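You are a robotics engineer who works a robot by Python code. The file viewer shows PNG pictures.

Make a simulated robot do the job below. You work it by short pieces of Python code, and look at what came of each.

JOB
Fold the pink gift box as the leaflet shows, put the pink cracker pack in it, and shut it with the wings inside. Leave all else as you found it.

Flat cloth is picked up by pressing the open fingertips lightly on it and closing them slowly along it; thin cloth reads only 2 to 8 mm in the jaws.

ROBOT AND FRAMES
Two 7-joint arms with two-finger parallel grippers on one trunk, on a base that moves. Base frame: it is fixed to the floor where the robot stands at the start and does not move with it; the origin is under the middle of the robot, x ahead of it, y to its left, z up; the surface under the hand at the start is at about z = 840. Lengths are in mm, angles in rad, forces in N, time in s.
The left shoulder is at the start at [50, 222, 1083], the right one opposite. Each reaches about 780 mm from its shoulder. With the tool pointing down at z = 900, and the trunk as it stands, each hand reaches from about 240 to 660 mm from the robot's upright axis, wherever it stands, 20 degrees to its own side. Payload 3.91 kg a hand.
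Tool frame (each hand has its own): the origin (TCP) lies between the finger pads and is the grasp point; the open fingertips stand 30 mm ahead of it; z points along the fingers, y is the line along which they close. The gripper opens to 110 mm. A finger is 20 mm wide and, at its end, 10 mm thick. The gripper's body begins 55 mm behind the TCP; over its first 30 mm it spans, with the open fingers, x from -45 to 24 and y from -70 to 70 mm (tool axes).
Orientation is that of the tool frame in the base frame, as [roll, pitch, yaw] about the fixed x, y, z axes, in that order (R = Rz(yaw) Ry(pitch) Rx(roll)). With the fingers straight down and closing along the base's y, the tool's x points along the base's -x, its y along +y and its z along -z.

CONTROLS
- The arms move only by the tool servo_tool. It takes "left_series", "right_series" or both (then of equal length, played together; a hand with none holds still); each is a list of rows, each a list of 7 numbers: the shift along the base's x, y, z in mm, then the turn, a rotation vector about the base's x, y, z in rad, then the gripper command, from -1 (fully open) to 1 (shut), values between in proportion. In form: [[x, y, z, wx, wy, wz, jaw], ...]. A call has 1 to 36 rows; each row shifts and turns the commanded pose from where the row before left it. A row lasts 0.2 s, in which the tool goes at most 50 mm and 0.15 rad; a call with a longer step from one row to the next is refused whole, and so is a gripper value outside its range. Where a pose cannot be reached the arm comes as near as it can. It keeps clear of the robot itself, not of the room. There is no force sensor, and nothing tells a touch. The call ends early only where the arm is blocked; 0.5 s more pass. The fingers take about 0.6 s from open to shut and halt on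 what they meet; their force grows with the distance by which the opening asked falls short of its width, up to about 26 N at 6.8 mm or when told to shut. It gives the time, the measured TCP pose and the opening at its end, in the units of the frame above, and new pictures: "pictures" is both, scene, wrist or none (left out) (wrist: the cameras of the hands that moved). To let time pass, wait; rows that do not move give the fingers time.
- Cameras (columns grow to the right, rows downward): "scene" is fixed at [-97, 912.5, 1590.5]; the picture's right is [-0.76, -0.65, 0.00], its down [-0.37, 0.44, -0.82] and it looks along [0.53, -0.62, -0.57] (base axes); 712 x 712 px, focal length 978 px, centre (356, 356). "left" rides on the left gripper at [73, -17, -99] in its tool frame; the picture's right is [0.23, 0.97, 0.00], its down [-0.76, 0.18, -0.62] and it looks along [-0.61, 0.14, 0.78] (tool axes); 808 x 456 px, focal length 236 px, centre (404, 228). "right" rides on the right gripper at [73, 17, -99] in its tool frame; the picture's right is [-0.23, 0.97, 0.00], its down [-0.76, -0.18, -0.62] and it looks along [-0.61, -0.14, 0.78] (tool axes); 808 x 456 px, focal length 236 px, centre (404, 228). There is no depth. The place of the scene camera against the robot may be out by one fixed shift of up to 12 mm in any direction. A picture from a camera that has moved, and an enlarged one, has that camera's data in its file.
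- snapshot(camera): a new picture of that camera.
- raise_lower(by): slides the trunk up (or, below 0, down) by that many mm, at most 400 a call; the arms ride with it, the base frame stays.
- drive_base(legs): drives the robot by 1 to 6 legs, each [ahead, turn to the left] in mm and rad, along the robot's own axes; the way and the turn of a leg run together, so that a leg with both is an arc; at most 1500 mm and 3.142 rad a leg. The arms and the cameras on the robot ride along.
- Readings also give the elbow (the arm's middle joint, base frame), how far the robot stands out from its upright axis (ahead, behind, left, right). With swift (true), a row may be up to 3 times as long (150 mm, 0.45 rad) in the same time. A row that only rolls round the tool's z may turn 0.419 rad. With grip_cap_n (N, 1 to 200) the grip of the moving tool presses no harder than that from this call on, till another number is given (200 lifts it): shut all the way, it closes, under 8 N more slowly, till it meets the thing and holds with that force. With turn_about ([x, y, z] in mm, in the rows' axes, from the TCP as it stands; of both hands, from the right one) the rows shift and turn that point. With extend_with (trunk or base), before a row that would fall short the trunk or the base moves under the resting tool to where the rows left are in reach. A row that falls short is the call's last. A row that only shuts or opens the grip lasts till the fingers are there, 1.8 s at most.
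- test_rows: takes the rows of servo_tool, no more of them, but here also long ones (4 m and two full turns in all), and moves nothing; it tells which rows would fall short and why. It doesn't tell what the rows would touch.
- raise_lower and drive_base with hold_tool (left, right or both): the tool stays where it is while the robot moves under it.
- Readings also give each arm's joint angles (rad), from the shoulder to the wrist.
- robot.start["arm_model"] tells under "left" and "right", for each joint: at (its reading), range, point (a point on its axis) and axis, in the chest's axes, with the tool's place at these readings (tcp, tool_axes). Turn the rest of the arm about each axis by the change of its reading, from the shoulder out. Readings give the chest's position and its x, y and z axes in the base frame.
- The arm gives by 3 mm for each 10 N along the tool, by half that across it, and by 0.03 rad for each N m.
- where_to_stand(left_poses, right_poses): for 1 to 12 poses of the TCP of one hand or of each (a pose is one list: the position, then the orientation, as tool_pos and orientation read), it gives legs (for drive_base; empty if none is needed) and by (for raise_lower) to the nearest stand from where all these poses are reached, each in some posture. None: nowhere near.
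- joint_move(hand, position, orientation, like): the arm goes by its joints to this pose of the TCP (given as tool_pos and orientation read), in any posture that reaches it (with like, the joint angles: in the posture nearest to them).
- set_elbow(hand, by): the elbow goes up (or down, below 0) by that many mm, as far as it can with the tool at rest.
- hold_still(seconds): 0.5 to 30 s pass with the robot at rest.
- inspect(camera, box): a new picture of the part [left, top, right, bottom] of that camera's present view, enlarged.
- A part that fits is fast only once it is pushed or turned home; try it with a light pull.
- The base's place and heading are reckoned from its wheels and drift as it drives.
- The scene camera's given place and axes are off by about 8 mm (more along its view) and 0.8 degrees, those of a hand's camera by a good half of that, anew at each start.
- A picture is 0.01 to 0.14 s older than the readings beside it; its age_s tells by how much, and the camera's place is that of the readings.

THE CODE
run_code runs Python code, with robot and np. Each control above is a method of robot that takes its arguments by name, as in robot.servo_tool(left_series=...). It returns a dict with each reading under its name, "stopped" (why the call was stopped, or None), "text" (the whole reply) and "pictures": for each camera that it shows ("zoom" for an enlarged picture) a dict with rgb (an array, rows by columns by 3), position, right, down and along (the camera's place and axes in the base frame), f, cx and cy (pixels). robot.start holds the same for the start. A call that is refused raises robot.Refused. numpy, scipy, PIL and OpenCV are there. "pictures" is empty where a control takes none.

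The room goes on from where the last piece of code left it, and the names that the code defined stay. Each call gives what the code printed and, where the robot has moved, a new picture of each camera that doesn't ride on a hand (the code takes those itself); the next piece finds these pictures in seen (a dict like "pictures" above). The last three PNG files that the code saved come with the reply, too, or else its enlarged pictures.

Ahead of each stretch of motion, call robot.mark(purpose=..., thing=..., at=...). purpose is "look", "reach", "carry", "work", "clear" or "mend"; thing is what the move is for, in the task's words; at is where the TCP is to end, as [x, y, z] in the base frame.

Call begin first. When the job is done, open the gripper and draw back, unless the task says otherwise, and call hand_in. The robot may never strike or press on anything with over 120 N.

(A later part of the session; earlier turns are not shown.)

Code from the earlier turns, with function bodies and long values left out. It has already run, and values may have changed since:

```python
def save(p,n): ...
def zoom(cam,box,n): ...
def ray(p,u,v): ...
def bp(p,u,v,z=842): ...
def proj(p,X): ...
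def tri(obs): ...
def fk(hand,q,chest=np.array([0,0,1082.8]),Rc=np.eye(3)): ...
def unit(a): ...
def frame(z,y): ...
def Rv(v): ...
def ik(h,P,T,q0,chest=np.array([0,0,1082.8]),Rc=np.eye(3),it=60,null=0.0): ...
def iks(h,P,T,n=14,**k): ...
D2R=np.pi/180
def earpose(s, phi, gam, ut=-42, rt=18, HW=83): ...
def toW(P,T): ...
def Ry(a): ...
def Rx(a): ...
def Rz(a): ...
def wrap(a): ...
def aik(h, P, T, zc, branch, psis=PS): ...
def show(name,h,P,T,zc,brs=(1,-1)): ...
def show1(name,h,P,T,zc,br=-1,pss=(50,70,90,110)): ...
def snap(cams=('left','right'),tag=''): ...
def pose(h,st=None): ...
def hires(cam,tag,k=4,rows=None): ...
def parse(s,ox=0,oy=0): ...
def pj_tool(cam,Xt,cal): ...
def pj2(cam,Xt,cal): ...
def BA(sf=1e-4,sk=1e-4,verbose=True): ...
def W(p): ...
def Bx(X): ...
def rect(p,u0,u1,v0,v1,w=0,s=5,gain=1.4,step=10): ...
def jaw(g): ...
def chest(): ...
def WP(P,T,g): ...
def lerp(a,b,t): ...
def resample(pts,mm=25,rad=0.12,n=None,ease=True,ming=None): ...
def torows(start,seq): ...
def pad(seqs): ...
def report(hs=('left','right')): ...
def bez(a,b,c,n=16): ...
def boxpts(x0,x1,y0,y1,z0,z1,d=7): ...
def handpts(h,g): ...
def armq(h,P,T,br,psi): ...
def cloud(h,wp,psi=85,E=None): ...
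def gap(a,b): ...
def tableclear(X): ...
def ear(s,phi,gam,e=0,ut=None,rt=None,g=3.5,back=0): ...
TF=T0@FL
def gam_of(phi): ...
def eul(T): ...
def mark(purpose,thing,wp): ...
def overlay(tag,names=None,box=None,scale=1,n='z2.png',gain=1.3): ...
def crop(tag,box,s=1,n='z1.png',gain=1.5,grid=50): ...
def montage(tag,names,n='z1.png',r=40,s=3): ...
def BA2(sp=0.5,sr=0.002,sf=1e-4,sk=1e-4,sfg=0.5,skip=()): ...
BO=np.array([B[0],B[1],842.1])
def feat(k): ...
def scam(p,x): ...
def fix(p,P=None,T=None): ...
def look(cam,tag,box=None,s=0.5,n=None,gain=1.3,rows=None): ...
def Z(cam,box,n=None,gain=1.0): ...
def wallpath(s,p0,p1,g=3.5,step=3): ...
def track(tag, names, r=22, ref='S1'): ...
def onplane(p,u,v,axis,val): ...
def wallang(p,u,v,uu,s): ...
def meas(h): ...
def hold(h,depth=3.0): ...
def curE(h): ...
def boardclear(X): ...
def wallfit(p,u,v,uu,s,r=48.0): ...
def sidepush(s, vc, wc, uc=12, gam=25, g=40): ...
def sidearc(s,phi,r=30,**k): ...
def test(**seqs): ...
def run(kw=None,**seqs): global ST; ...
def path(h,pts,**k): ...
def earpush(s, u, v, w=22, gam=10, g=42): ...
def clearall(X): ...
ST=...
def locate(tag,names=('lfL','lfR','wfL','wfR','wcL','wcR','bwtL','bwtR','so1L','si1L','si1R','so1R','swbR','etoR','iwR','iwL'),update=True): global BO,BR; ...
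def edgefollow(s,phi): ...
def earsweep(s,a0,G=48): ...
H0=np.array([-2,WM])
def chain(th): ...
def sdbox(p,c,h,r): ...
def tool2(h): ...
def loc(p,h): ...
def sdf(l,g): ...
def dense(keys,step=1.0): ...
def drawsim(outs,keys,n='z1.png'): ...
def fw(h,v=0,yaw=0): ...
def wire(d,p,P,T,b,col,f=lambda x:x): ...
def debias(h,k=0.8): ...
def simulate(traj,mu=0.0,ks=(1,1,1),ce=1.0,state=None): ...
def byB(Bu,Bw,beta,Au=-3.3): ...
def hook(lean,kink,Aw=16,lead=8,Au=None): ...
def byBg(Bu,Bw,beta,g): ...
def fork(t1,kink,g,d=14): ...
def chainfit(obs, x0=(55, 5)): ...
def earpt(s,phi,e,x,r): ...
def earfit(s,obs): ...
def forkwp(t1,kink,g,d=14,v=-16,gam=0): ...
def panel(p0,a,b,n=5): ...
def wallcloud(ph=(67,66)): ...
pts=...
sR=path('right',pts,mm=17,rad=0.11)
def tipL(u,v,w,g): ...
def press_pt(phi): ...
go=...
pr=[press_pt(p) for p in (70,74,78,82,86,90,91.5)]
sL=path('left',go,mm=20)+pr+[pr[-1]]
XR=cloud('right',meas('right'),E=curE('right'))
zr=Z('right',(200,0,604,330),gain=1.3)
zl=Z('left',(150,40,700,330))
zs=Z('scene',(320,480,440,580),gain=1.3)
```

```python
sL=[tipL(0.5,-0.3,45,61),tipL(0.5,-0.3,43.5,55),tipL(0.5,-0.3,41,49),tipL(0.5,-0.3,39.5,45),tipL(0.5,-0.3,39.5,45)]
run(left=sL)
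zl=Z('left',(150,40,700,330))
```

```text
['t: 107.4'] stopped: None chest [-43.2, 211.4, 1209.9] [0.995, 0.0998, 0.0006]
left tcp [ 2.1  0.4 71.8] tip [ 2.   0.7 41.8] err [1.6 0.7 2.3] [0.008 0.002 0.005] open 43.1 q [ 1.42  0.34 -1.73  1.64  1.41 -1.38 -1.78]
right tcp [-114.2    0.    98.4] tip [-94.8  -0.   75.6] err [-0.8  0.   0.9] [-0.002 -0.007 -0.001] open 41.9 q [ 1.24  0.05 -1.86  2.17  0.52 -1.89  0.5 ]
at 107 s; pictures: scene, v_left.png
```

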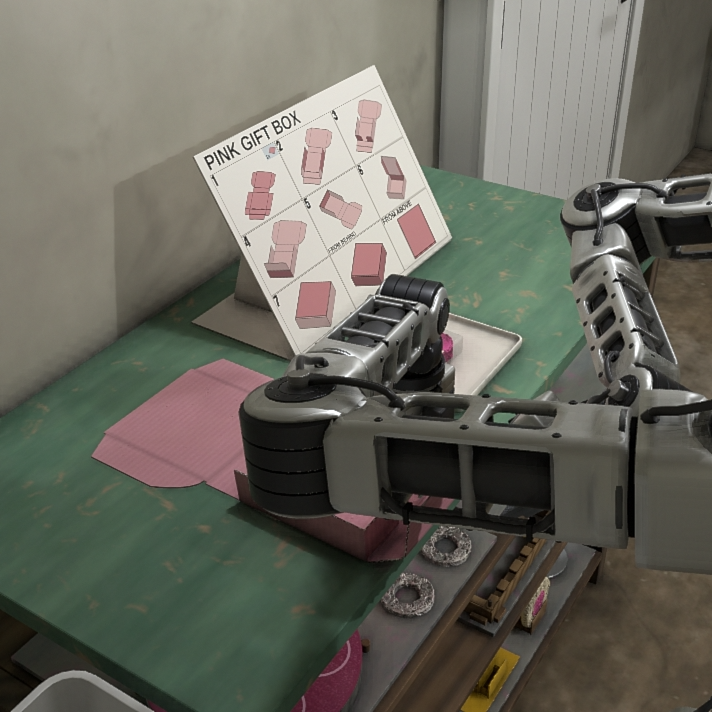

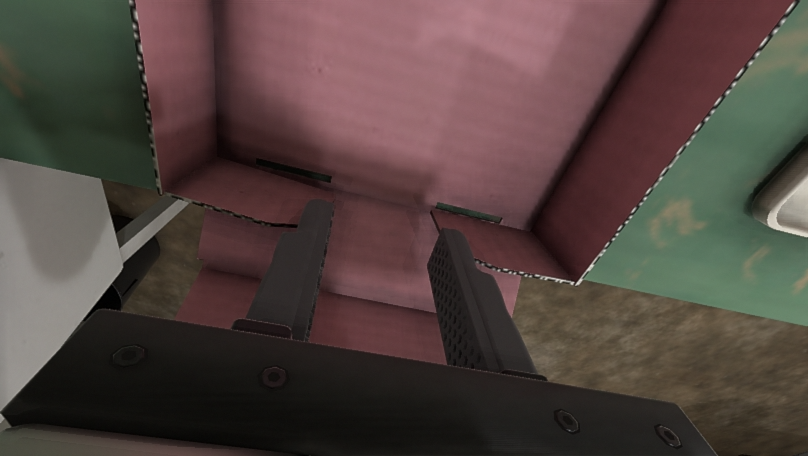

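```python
print(wallfit(zl,161,193,0,1),wallfit(zl,578,283,0,-1))
back=[tipL(0.5,-0.3,50,52),tipL(3,0,66,60)]+bez(tipL(3,0,66,60),W([100,12,110]),tipL(124,14,22,60))+[tipL(125,14,8,60),tipL(125,14,0,60),tipL(125,14,-2.8,60)]
sL=path('left',back[:-3],mm=20)+back[-3:]
debias('right'); preP=byBg(-64,62,42,40)
sR=path('right',[fw(preP)],n=6)
S=pad({'left':sL,'right':sR}); print([gap(cloud('left',l),cloud('right',r))[0] for l,r in zip(S['left'],S['right'])])
mark('reach','pink gift box',sL[-1]); run(left=sL,right=sR)
zr=Z('right',(200,0,604,330),gain=1.3); zs=Z('scene',(320,440,500,620)); zl=Z('left',(100,0,750,340))
```

```text
(85.7, 3.9) (82.7, 4.9)
[51, 62, 78, 94, 109, 125, 138, 143, 146, 146, 141, 136, 135]
['t: 110.3'] stopped: None chest [-42.2, 211.1, 1206.9] [0.995, 0.0998, 0.0008]
left tcp [127.2  15.8  29.9] tip [127.   15.8  -0.1] err [2.2 1.8 2.7] [-0.001  0.005  0.009] open 60.2 q [ 1.35  0.12 -1.72  0.91  1.51 -1.3  -2.3 ]
right tcp [-100.7    0.7   66.4] tip [-78.5   0.7  46.3] err [-1.   0.7 -0.8] [ 0.001  0.002 -0.003] open 40.5 q [ 1.22  0.02 -2.    2.09  0.34 -1.87  0.55]
at 110 s; pictures: scene, v_right.png, v_scene.png, v_left.png
```

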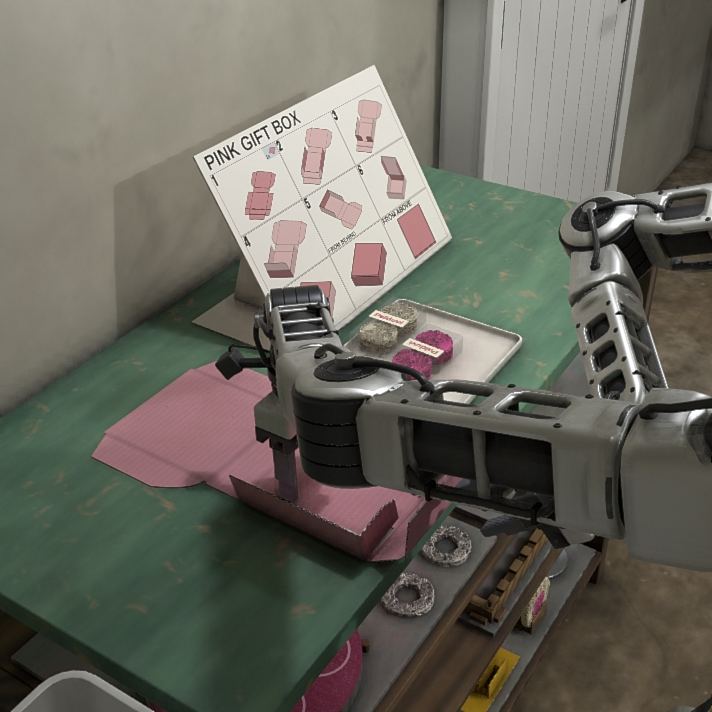

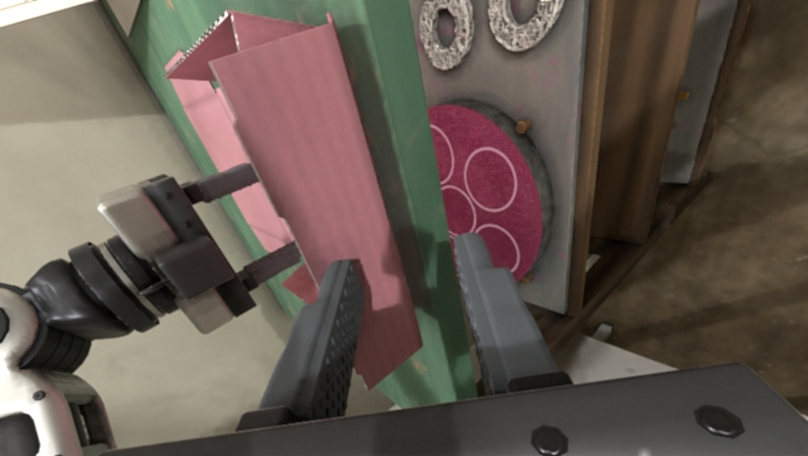

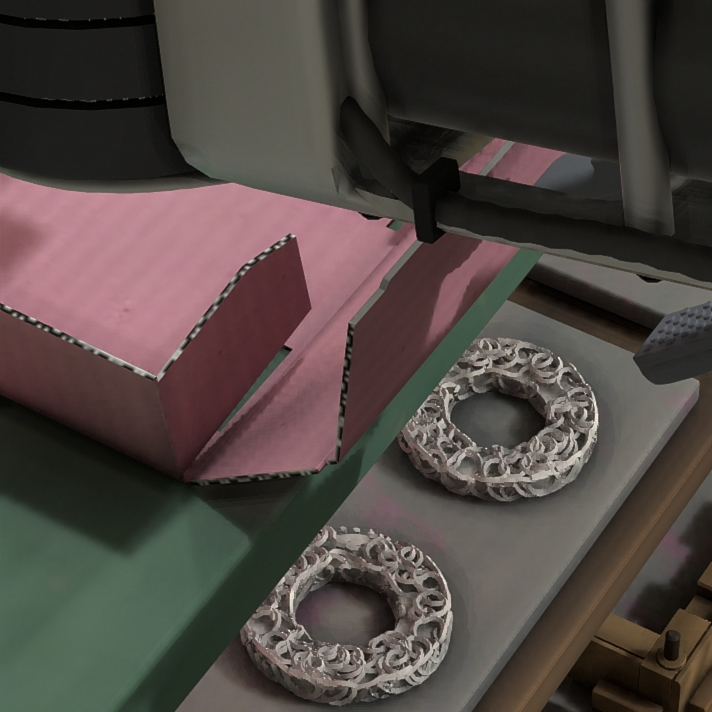

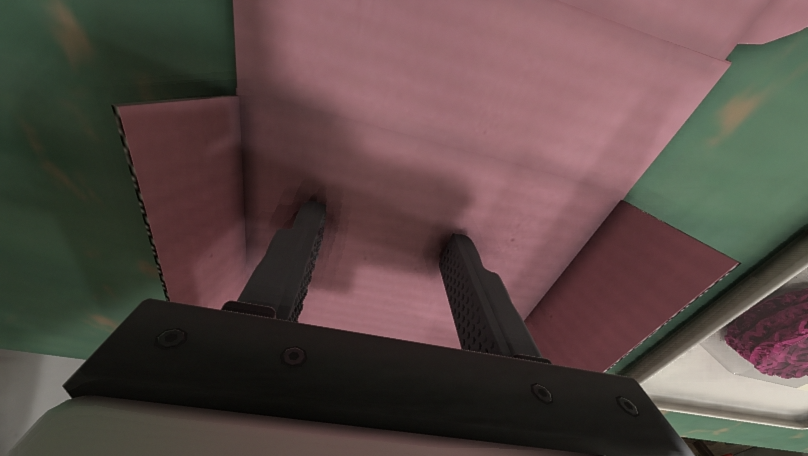

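```python
earfit(1,[(zs,160,379,0,48),(zs,293,236,59.4,36.6),(zs,311,307,59.4,2.2)]); print(wallfit(zl,116,106,170.2,1),wallfit(zl,739,263,170.2,-1))
def roll(t1,kink,beta,d=38,g=None,clear=1.1):
    p,J=chain(np.array([t1,kink*.51,kink*.49])*D2R); a=(t1+kink)*D2R; dr=np.array([-np.cos(a),np.sin(a)]); nout=np.array([-np.sin(a),-np.cos(a)])
    b=beta*D2R; y=np.array([np.sin(b),np.cos(b)]); tau=t1+kink-90
    k=np.clip(0.5+(beta-tau)/16,0,1)*9
    Bp=J[2]+d*dr+0.85*nout-k*y
    if g is None:
        n1=np.array([-np.sin(t1*D2R),-np.cos(t1*D2R)]); g=((Bp-H0)@n1-clear)/(y@n1)
    A=Bp-g*y; return (round(A[0],1),round(A[1],1),beta,round(g,1))
K5=[preP,roll(34,52,40,g=42),roll(50,55,38,g=46),roll(68,59,38,g=50),roll(82,64,44),roll(89,74,55),roll(90,90,66),roll(90,108,74),roll(90,126,79),roll(90,144,83),roll(90,160,86),roll(90,172,88),roll(90,180,90)]
outs=[]
for mu,k,ce in ((1.0,3,1),(0.5,3,1),(0.9,2,0.3)):
    st=(np.array([34,26,26])*D2R,np.array([80,64,64])*D2R,preP); outs.append(simulate(dense(K5,1.4),mu,(1,k,k),ce,st)[0])
drawsim(outs,K5); XL=cloud('left',meas('left'),E=curE('left')); print([gap(XL,cloud('right',fw(k),psi=80))[0] for k in K5])
```

```text
wall, ear [76.  86.9] [-3.1  0.8 -0.2  1.7 -2.7  4. ]
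(73.8, 0.7) (74.4, 2.5)
[142, 133, 109, 78, 55, 49, 44, 32, 25, 18, 14, 12, 8]
at 110 s; pictures: z1.png
```

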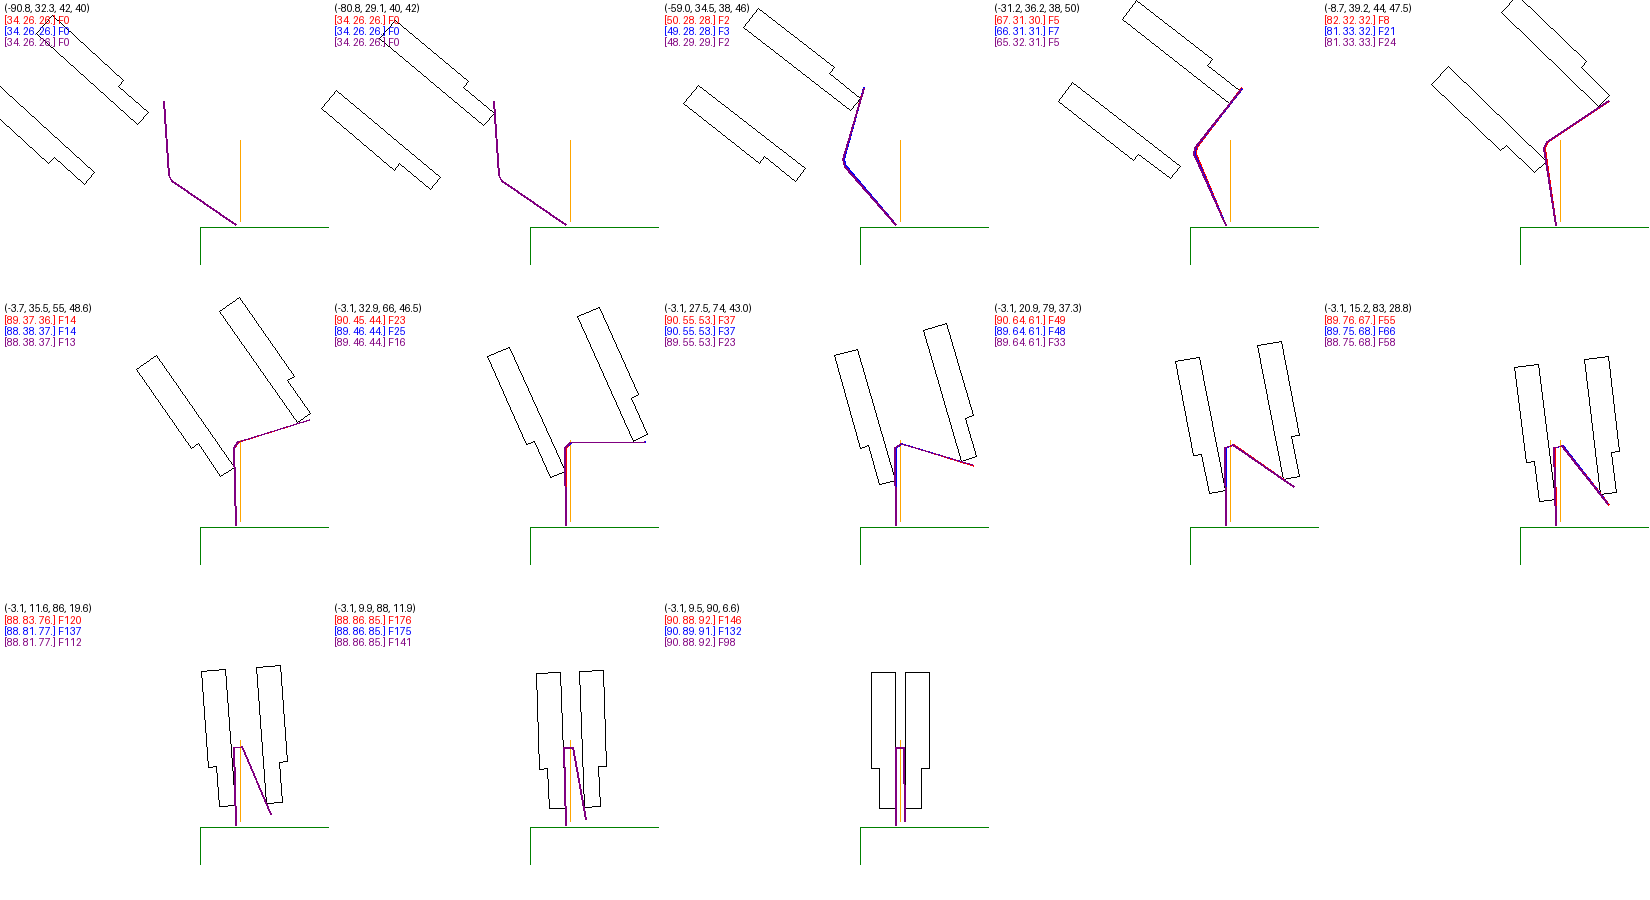

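```python
D_=36.5
K5=[roll(34,52,40,D_,g=42),roll(50,55,38,D_,g=46),roll(68,57,36,D_,g=52),roll(82,58,38,D_),roll(89,62,44,D_),roll(90,76,56,D_),roll(90,92,67,D_),roll(90,108,74,D_),roll(90,126,79,D_),roll(90,144,83,D_),roll(90,160,86,D_),roll(90,172,88,D_),roll(90,180,90,D_)]; print(K5)
debias('right'); sR=path('right',[fw(k) for k in K5[:7]],mm=9,rad=0.06); test(right=sR)
mark('work','pink gift box (front wall)',sR[-1]); run(right=sR)
zr=Z('right',(200,0,604,330),gain=1.3); zs=Z('scene',(320,470,460,590),gain=1.2)
```

```text
[(-80.7, 27.6, 40, 42), (-59.4, 33.0, 38, 46), (-32.9, 33.0, 36, 52), (-8.6, 38.5, 38, 47.2), (-3.7, 34.1, 44, 50.1), (-3.1, 34.5, 56, 47.3), (-3.1, 33.0, 67, 44.6), (-3.1, 28.4, 74, 41.5), (-3.1, 22.1, 79, 36.0), (-3.1, 16.6, 83, 28.0), (-3.1, 13.0, 86, 19.1), (-3.1, 11.4, 88, 11.7), (-3.1, 11.0, 90, 6.6)]
every row is in reach
['t: 114.7'] stopped: None chest [-42.7, 211.5, 1211.7] [0.995, 0.0998, 0.0008]
left tcp [127.2  15.8  29.9] tip [127.1  15.8  -0.1] err [2.2 1.8 2.7] [-0.001  0.003  0.009] open 60.2 q [ 1.34  0.12 -1.72  0.9   1.5  -1.3  -2.3 ]
right tcp [ 6.5  0.3 69.8] tip [18.4  0.3 42.3] err [0.8 0.3 0.5] [-0.    -0.006 -0.002] open 45.8 q [ 1.34  0.16 -1.74  1.72  0.9  -1.42  0.07]
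at 115 s; pictures: scene, v_right.png, v_scene.png
```

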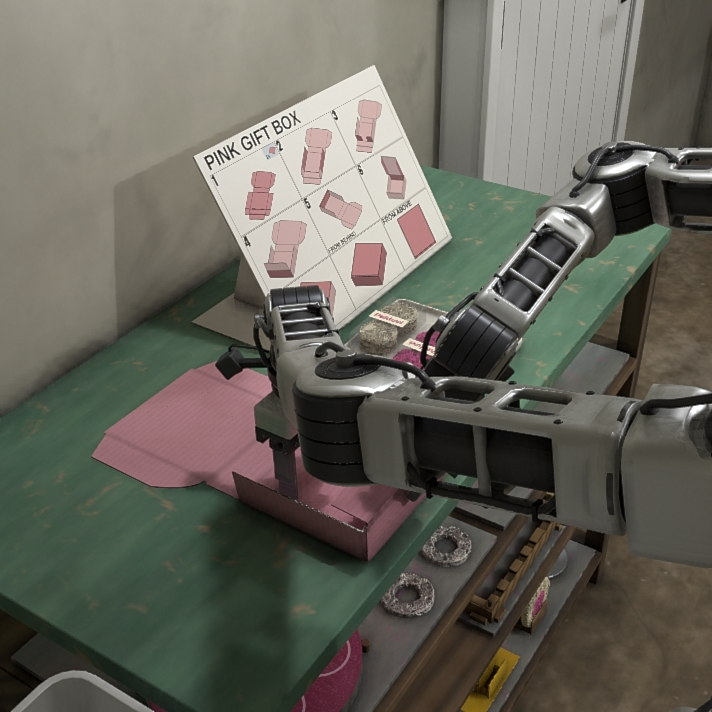

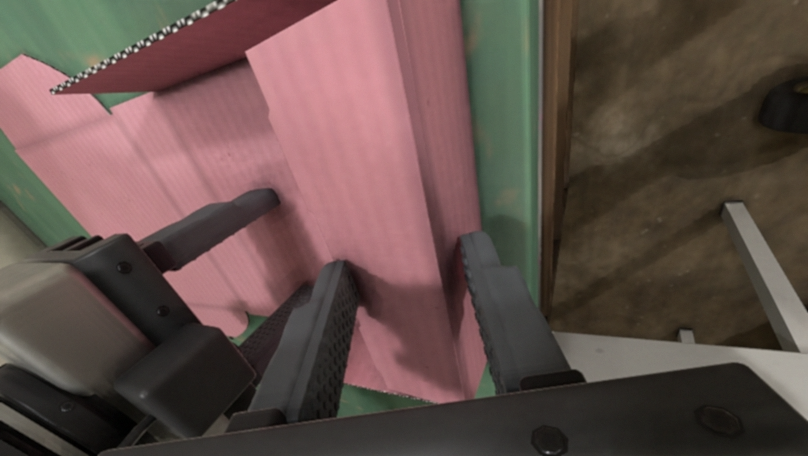

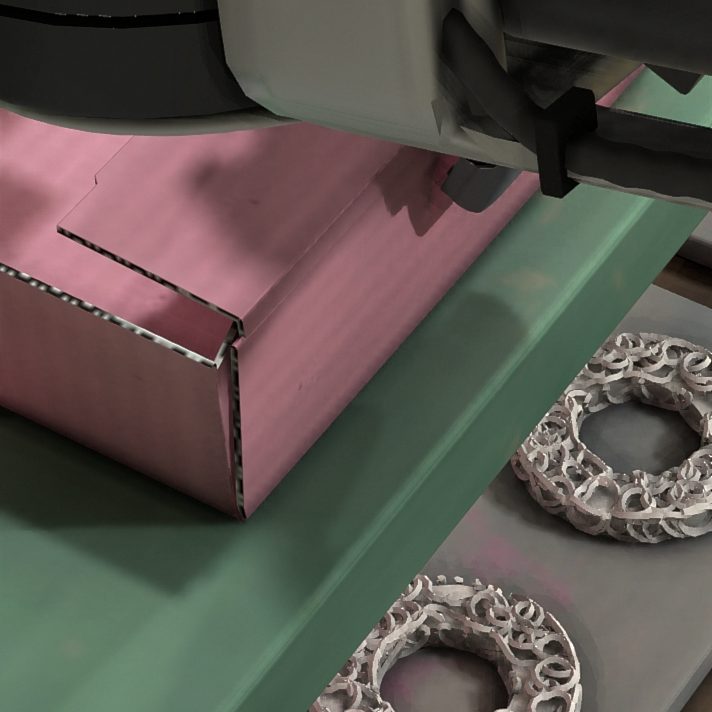

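```python
sR=path('right',[fw(k) for k in K5[7:10]],mm=5,rad=0.04)
mark('work','pink gift box (inner wall)',fw(K5[-1])); run(right=sR)
zr=Z('right',(200,0,604,330),gain=1.3); zs=Z('scene',(320,470,460,590),gain=1.2)
```

```text
['t: 116.6'] stopped: None chest [-43.6, 211.8, 1207.9] [0.995, 0.0998, 0.0012]
left tcp [127.4  15.9  29.9] tip [127.3  15.9  -0.1] err [2.4 1.9 2.7] [-0.001  0.002  0.008] open 60.2 q [ 1.35  0.12 -1.72  0.9   1.51 -1.3  -2.3 ]
right tcp [ 8.1  0.6 52.7] tip [12.   0.6 23. ] err [1.  0.6 4.6] [ 0.    -0.007  0.003] open 28.3 q [ 1.31  0.14 -1.68  1.51  1.19 -1.4  -0.17]
at 117 s; pictures: scene, v_right.png, v_scene.png
```

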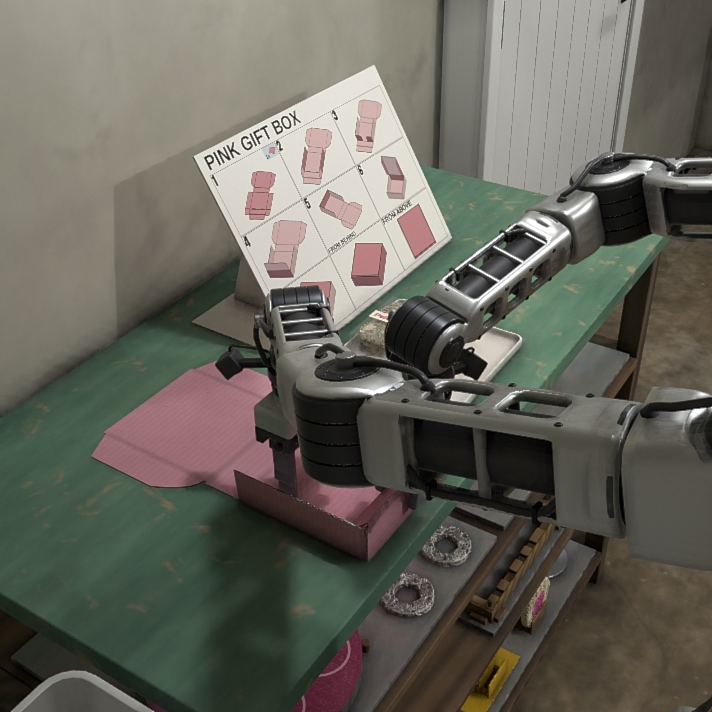

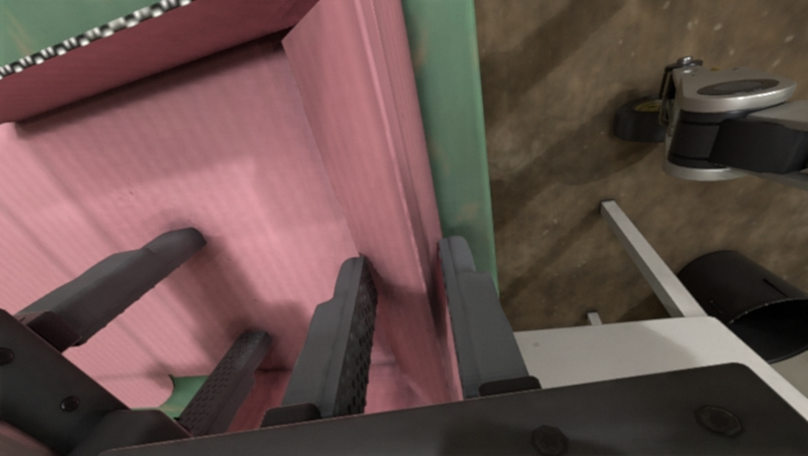

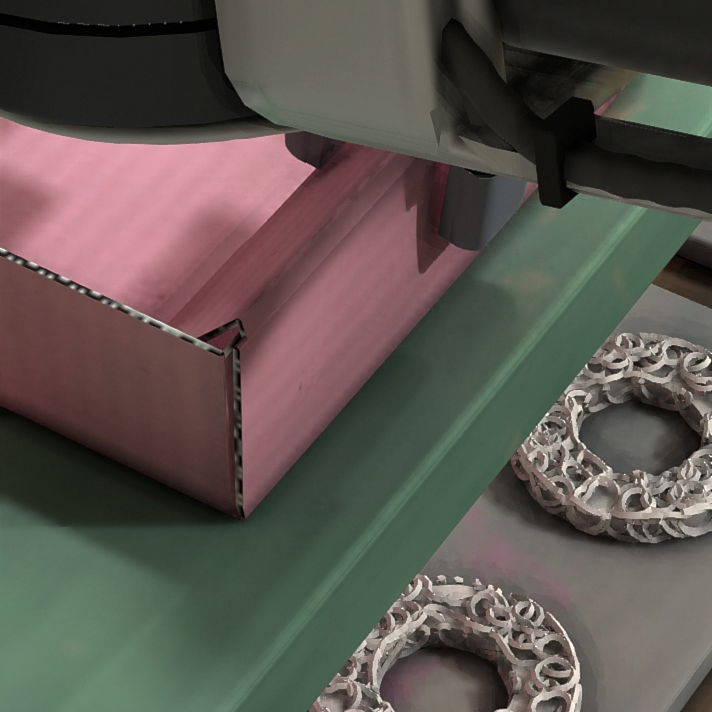

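```python
zs=Z('scene',(345,505,395,565),gain=1.4); print([onplane(zs,u,v,1,81) for u,v in ((300,300),)])
print({k:proj(zs,W(p)).round() for k,p in dict(h1=[-2,81,47.65],h2v=[-2,81,52.35],h2h=[2.7,81,47.65],bot=[-2,84,-0.85],sw=[0,83.7,47.15]).items()})
zr2=Z('right',(300,0,460,120),gain=1.3)
```

```text
[array([ 2.7, 81. , 40.4])]
{'h1': array([345., 260.]), 'h2v': array([345., 220.]), 'h2h': array([299., 239.]), 'bot': array([331., 681.]), 'sw': array([309., 274.])}
at 117 s; pictures: v_scene.png, v_right.png
```

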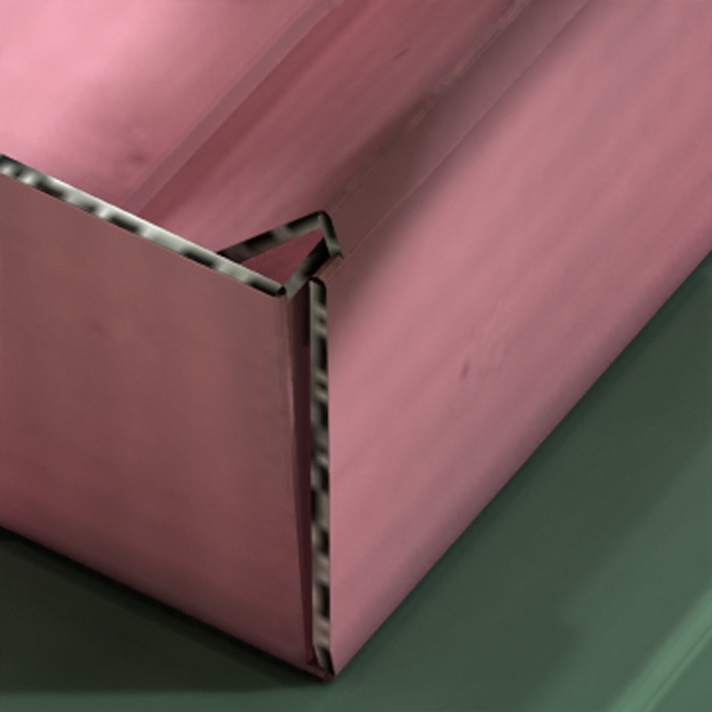

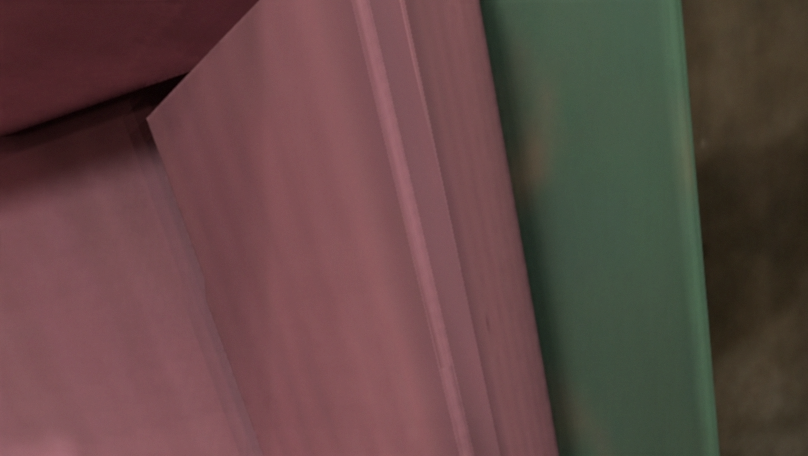

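```python
ks=[(-3.4,16,84.5,23.5),(-3.5,15,86,19),(-3.6,14,87.5,14.5),(-3.7,13,89,10.5),(-3.7,12,90,6.5)]
sR=[fw(k) for k in ks]; sR+=[sR[-1]]*2
run(right=sR); print(ST['text'])
zs=Z('scene',(345,505,395,565),gain=1.4); zr=Z('right',(200,0,604,330),gain=1.3)
```

```text
['t: 118.7'] stopped: None chest [-43.1, 212.0, 1207.8] [0.995, 0.0998, 0.0007]
left tcp [127.6  15.9  29.9] tip [127.5  15.9  -0.1] err [2.6 1.9 2.7] [-0.001  0.004  0.008] open 60.2 q [ 1.35  0.12 -1.72  0.91  1.51 -1.3  -2.3 ]
right tcp [ 0.8 -0.3 44.7] tip [ 1.1 -0.3 14.7] err [ 1.3 -0.3  2.7] [-0.001 -0.008 -0.   ] open 6.7 q [ 1.28  0.12 -1.65  1.44  1.3  -1.42 -0.25]
t: 118.7
left_tool_pos: [494.5, 318.4, 872.0]
left_orientation: [3.141, 0.004, 0.134]
left_opening: 60.2
left_joint angles: [1.349, 0.122, -1.719, 0.906, 1.506, -1.3, -2.3]
left_elbow: [272.4, 483.7, 1138.9]
right_tool_pos: [370.8, 286.4, 886.8]
right_orientation: [-3.134, -0.001, -1.445]
right_opening: 6.7
right_joint angles: [1.285, 0.122, -1.649, 1.436, 1.295, -1.422, -0.251]
right_elbow: [314.6, 8.9, 1122.4]
right joints allow a turn about the tool's z of: [3.84, -2.793]
trunk travel left (down, up): [-452.0, 30.0]
robot x, y, heading: [-42.7, 210.2, 0.102]
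stands out: [645.0, 293.0, 307.0, 296.0]
chest position: [-43.1, 212.0, 1207.8]
chest axes: [[0.995, 0.0998, 0.0007], [-0.0998, 0.995, 0.0], [-0.0007, -0.0001, 1.0]]
at 119 s; pictures: scene, v_scene.png, v_right.png
```

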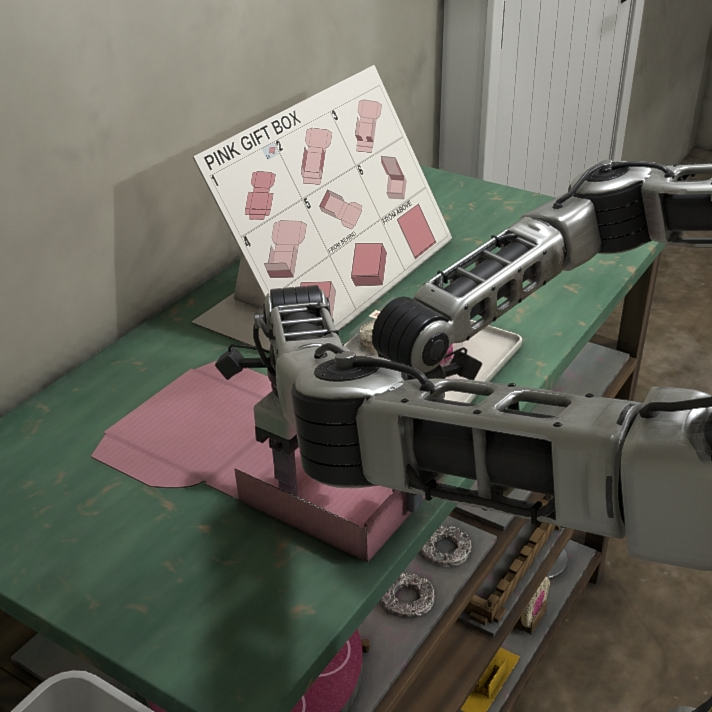

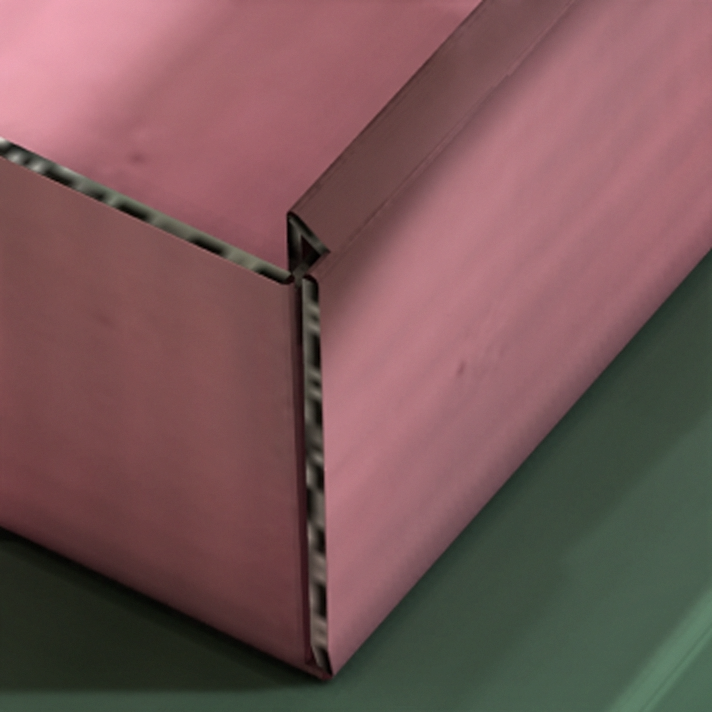

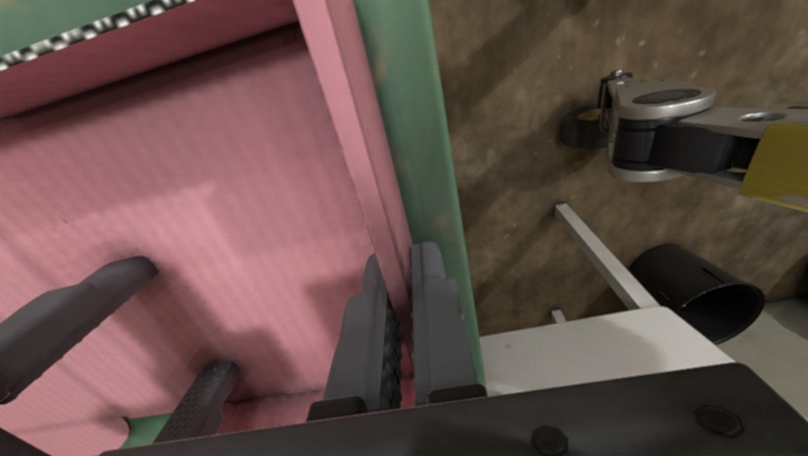

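```python
sR=[fw(k) for k in [(-4.2,12,90,5.0),(-4.2,12,90,5.0),(-4.2,12,90,5.0),(-4.2,9.5,90,5.0),(-4.2,7,90,5.0),(-4.2,7,90,5.0)]]
run(right=sR)
zs=Z('scene',(345,505,395,565),gain=1.4)
```

```text
['t: 120.6'] stopped: None chest [-43.2, 211.9, 1207.8] [0.995, 0.0998, 0.0007]
left tcp [127.2  15.8  29.9] tip [127.1  15.8  -0.1] err [2.2 1.8 2.7] [-0.001  0.002  0.006] open 60.2 q [ 1.35  0.12 -1.72  0.91  1.5  -1.3  -2.3 ]
right tcp [-0.7  1.1 39.6] tip [-0.6  1.1  9.6] err [1.  1.1 2.6] [ 0.002 -0.005 -0.004] open 6.2 q [ 1.28  0.12 -1.65  1.43  1.29 -1.42 -0.26]
at 121 s; pictures: scene, v_scene.png
```

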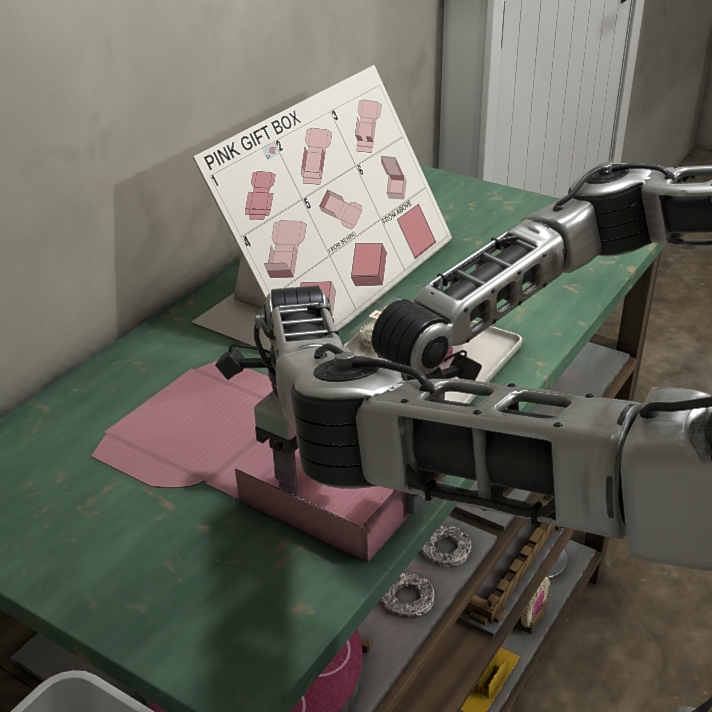

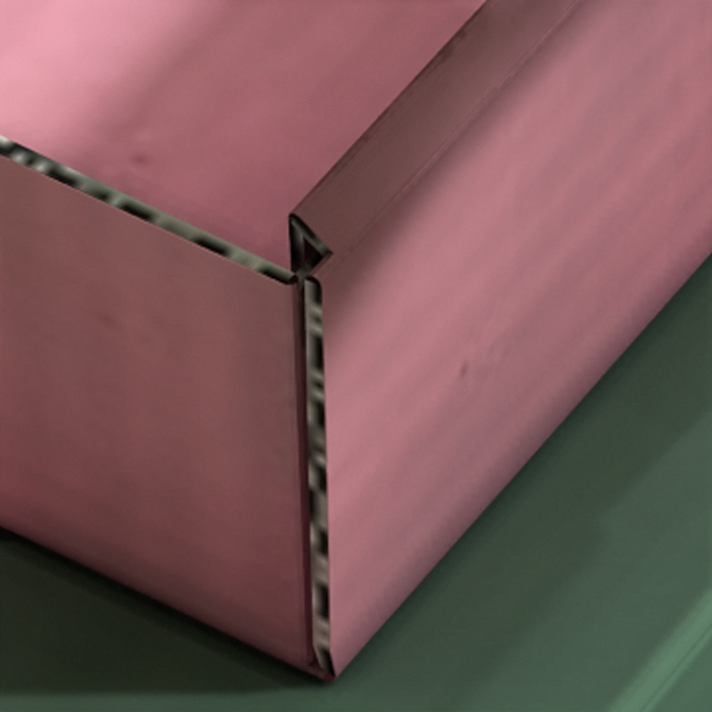

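```python
zr=Z('right',(330,0,490,200),gain=1.3)
def leanL(u,v,w,lean,g=0):
    a=lean*D2R; T=frame([0,-np.sin(a),-np.cos(a)],[0,-1,0])
    # (u,v,w) is the inner finger's lowest outer corner
    return WP(np.array([u,v,w])-T@np.array([0,g/2+8,30]),T,g)
def topR(): return cloud('right',meas('right'),E=curE('right'))
XR=topR()
for lean in (30,35,40):
    wp=leanL(2,60,48,lean); X=cloud('left',wp,psi=85); print(lean,Bx(wp[0]+30*wp[1][:,2]).round(1),gap(XR,X),X[:,2].min()-BO[2],armq('left',wp[0],wp[1],-1,85)[0].round(1))
```

```text
30 [ 2.  66.9 44. ] (13, array([-23.,  59., 147.])) 39.0 [ 1.1  0.9 -1.5  1.8  1.6 -1.  -2.3]
35 [ 2.  66.6 43.4] (21, array([-23.,  68., 146.])) 37.67562414568124 [ 1.1  0.9 -1.4  1.8  1.6 -0.9 -2.4]
40 [ 2.  66.1 42.9] (30, array([-23.,  76., 145.])) 36.429823025642236 [ 1.   0.9 -1.4  1.8  1.7 -0.9 -2.5]
at 121 s; pictures: v_right.png
```

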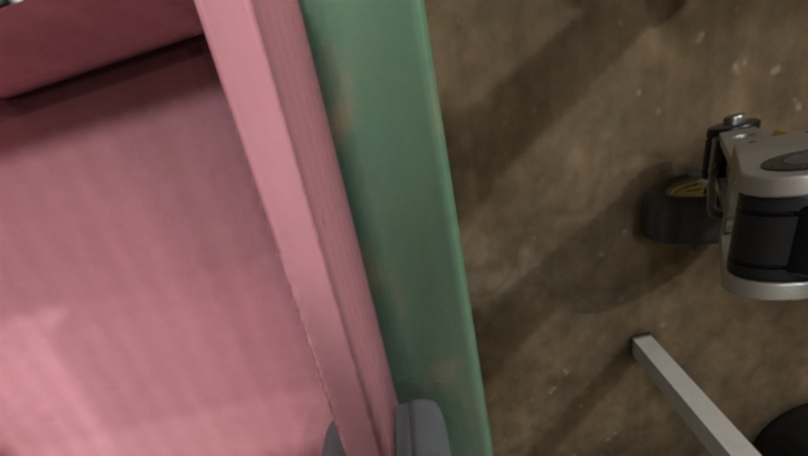

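```python
print('outer bottom edge',[onplane(zr,u,v,2,-1.0) for u,v in ((299,0),(348,200),(396,395))],'outer top',[onplane(zr,u,v,2,48.2) for u,v in ((257,0),(380,450))],'ridge',[onplane(zr,u,v,2,50.3) for u,v in ((194,0),(343,450))])
def leanL(u,v,w,lean,g=0):
    a=lean*D2R; T=frame([0,-np.sin(a),-np.cos(a)],[0,-1,0])
    return WP(np.array([u,v,w])-T@np.array([0,-(g/2+8),30]),T,g)
p1=[tipL(125,15,20,56),leanL(120,48,62,10,36)]
p2=[leanL(105,66,78,28,10),leanL(60,70,78,38,0),leanL(15,68,70,38,0),leanL(3,68,60,38,0)]
debias('left',0); s1=path('left',p1,mm=22); s2=resample([p1[-1]]+p2,mm=22,rad=0.12)
print([gap(XR,cloud('left',p))[0] for p in s1+s2+[leanL(3,68,47,38)]]); test(left=s1+s2)
mark('reach','pink gift box (inner wall top)',s2[-1]); run(left=s1)
zl=Z('left',(330,190,560,310),gain=1.5)
```

```text
outer bottom edge [array([ -4., -82.,  -1.]), array([ -3.9, -51. ,  -1. ]), array([-3.8, -5.8, -1. ])] outer top [array([ -4.6, -77.2,  48.2]), array([ -3.9, -19.5,  48.2])] ridge [array([  1.5, -78.4,  50.3]), array([  1.9, -22.1,  50.3])]
[7, 12, 20, 23, 29, 30, 35, 41, 31, 27, 22, 20, 21, 24, 22]
every row is in reach
['t: 122.1'] stopped: None chest [-42.5, 211.8, 1209.0] [0.995, 0.0998, 0.0001]
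left tcp [122.2  28.7  95.2] tip [122.2  23.6  65.6] err [ 2.2  1.1 -0.9] [0.005 0.003 0.004] open 35.7 q [ 1.41  0.33 -1.59  1.17  1.58 -1.32 -2.29]
right tcp [-0.8 -0.9 39.3] tip [-0.7 -0.8  9.3] err [ 0.9 -0.9  2.3] [ 0.004 -0.005 -0.004] open 6.0 q [ 1.27  0.12 -1.65  1.44  1.29 -1.41 -0.25]
at 122 s; pictures: scene, v_left.png
```

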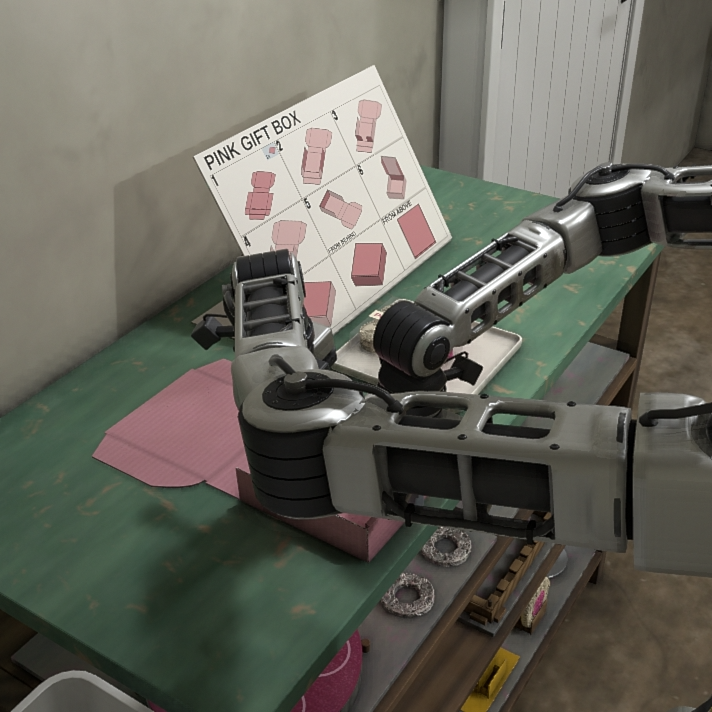

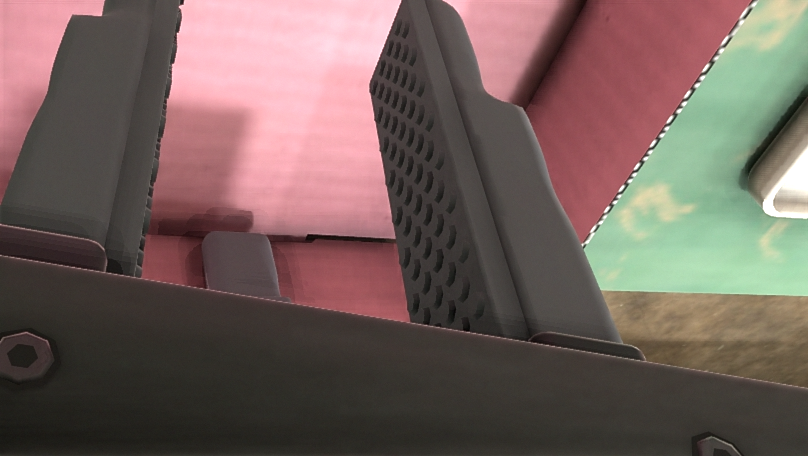

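```python
debias('left')
s2=path('left',p2,mm=22,rad=0.12); run(left=s2)
pr=[leanL(3,68,w,38) for w in (55,51,48.5,46.5,45,45)]
mark('work','pink gift box (inner wall top)',pr[-1]); run(left=pr); print(ST['text'][-400:])
zl=Z('left',(300,60,600,300),gain=1.5); zr=Z('right',(330,0,490,200),gain=1.3); zs=Z('scene',(320,470,460,590),gain=1.2)
```

```text
['t: 124.2'] stopped: None chest [-42.4, 211.4, 1209.3] [0.995, 0.0998, 0.0002]
left tcp [-0.8 79.2 89.6] tip [-0.9 60.8 65.9] err [-3.8 -1.   1. ] [ 0.001  0.005 -0.002] open 0.0 q [ 1.13  0.92 -1.44  1.84  1.72 -0.92 -2.38]
right tcp [-1.  -0.8 38.5] tip [-0.9 -0.7  8.5] err [ 0.7 -0.8  1.5] [ 0.004 -0.005 -0.004] open 6.0 q [ 1.27  0.12 -1.65  1.43  1.29 -1.41 -0.25]
['t: 125.5'] stopped: None chest [-43.7, 210.9, 1209.0] [0.995, 0.0998, 0.0008]
left tcp [ 1.6 80.3 78.8] tip [ 1.5 61.8 55.2] err [-1.4  0.2  5.2] [-0.004  0.    -0.004] open 0.0 q [ 1.1   0.91 -1.44  1.82  1.72 -0.9  -2.41]
right tcp [-1.  -0.9 38.5] tip [-0.9 -0.8  8.5] err [ 0.7 -0.9  1.5] [ 0.004 -0.005 -0.004] open 6.0 q [ 1.27  0.12 -1.65  1.43  1.29 -1.41 -0.25]
71, 0.124, -1.653, 1.431, 1.288, -1.412, -0.253]
right_elbow: [314.0, 8.3, 1119.8]
left joints allow a turn about the tool's z of: [0.524, -6.109]
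trunk travel left (down, up): [-452.0, 30.0]
robot x, y, heading: [-42.7, 210.3, 0.102]
stands out: [516.0, 293.0, 510.0, 296.0]
chest position: [-43.7, 210.9, 1209.0]
chest axes: [[0.995, 0.0998, 0.0008], [-0.0998, 0.995, -0.0001], [-0.0008, 0.0, 1.0]]
at 126 s; pictures: scene, v_left.png, v_right.png, v_scene.png
```

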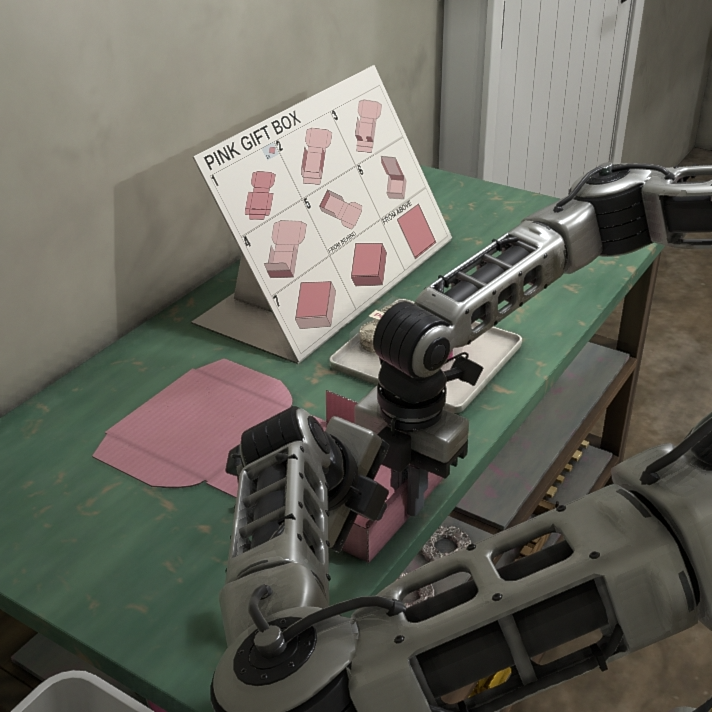

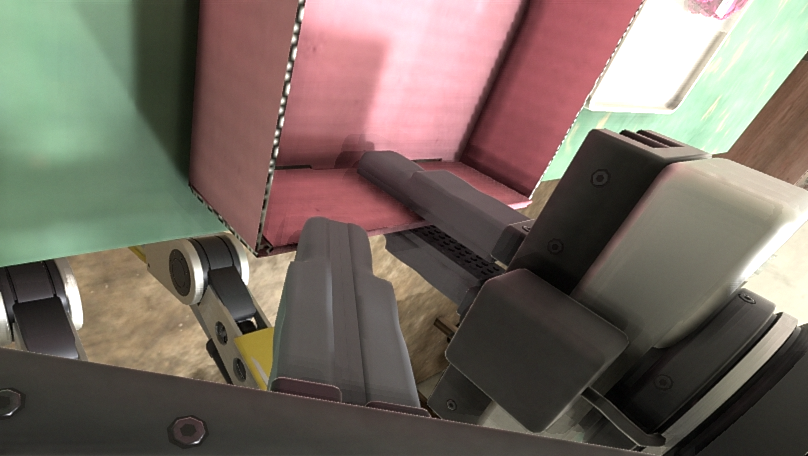

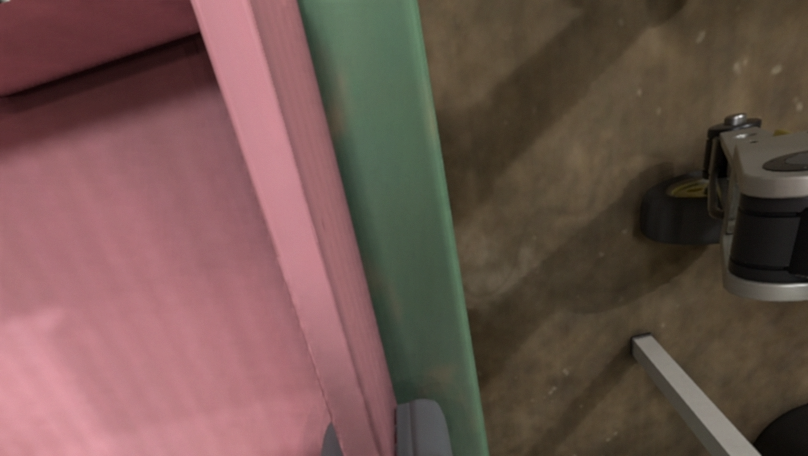

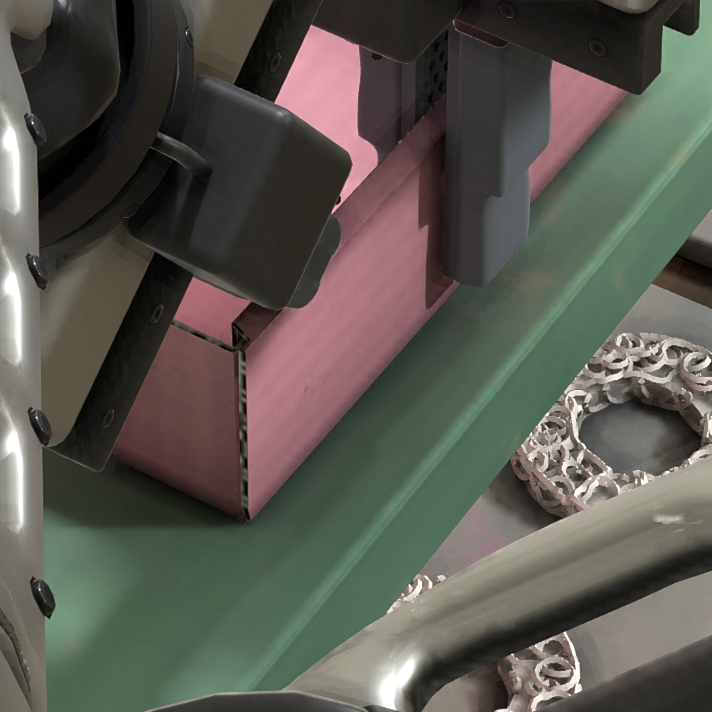

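```python
zl=Z('left',(385,125,515,175),gain=2.2); zs=Z('scene',(345,505,395,565),gain=1.4)
```

```text
at 126 s; pictures: v_left.png, v_scene.png
```

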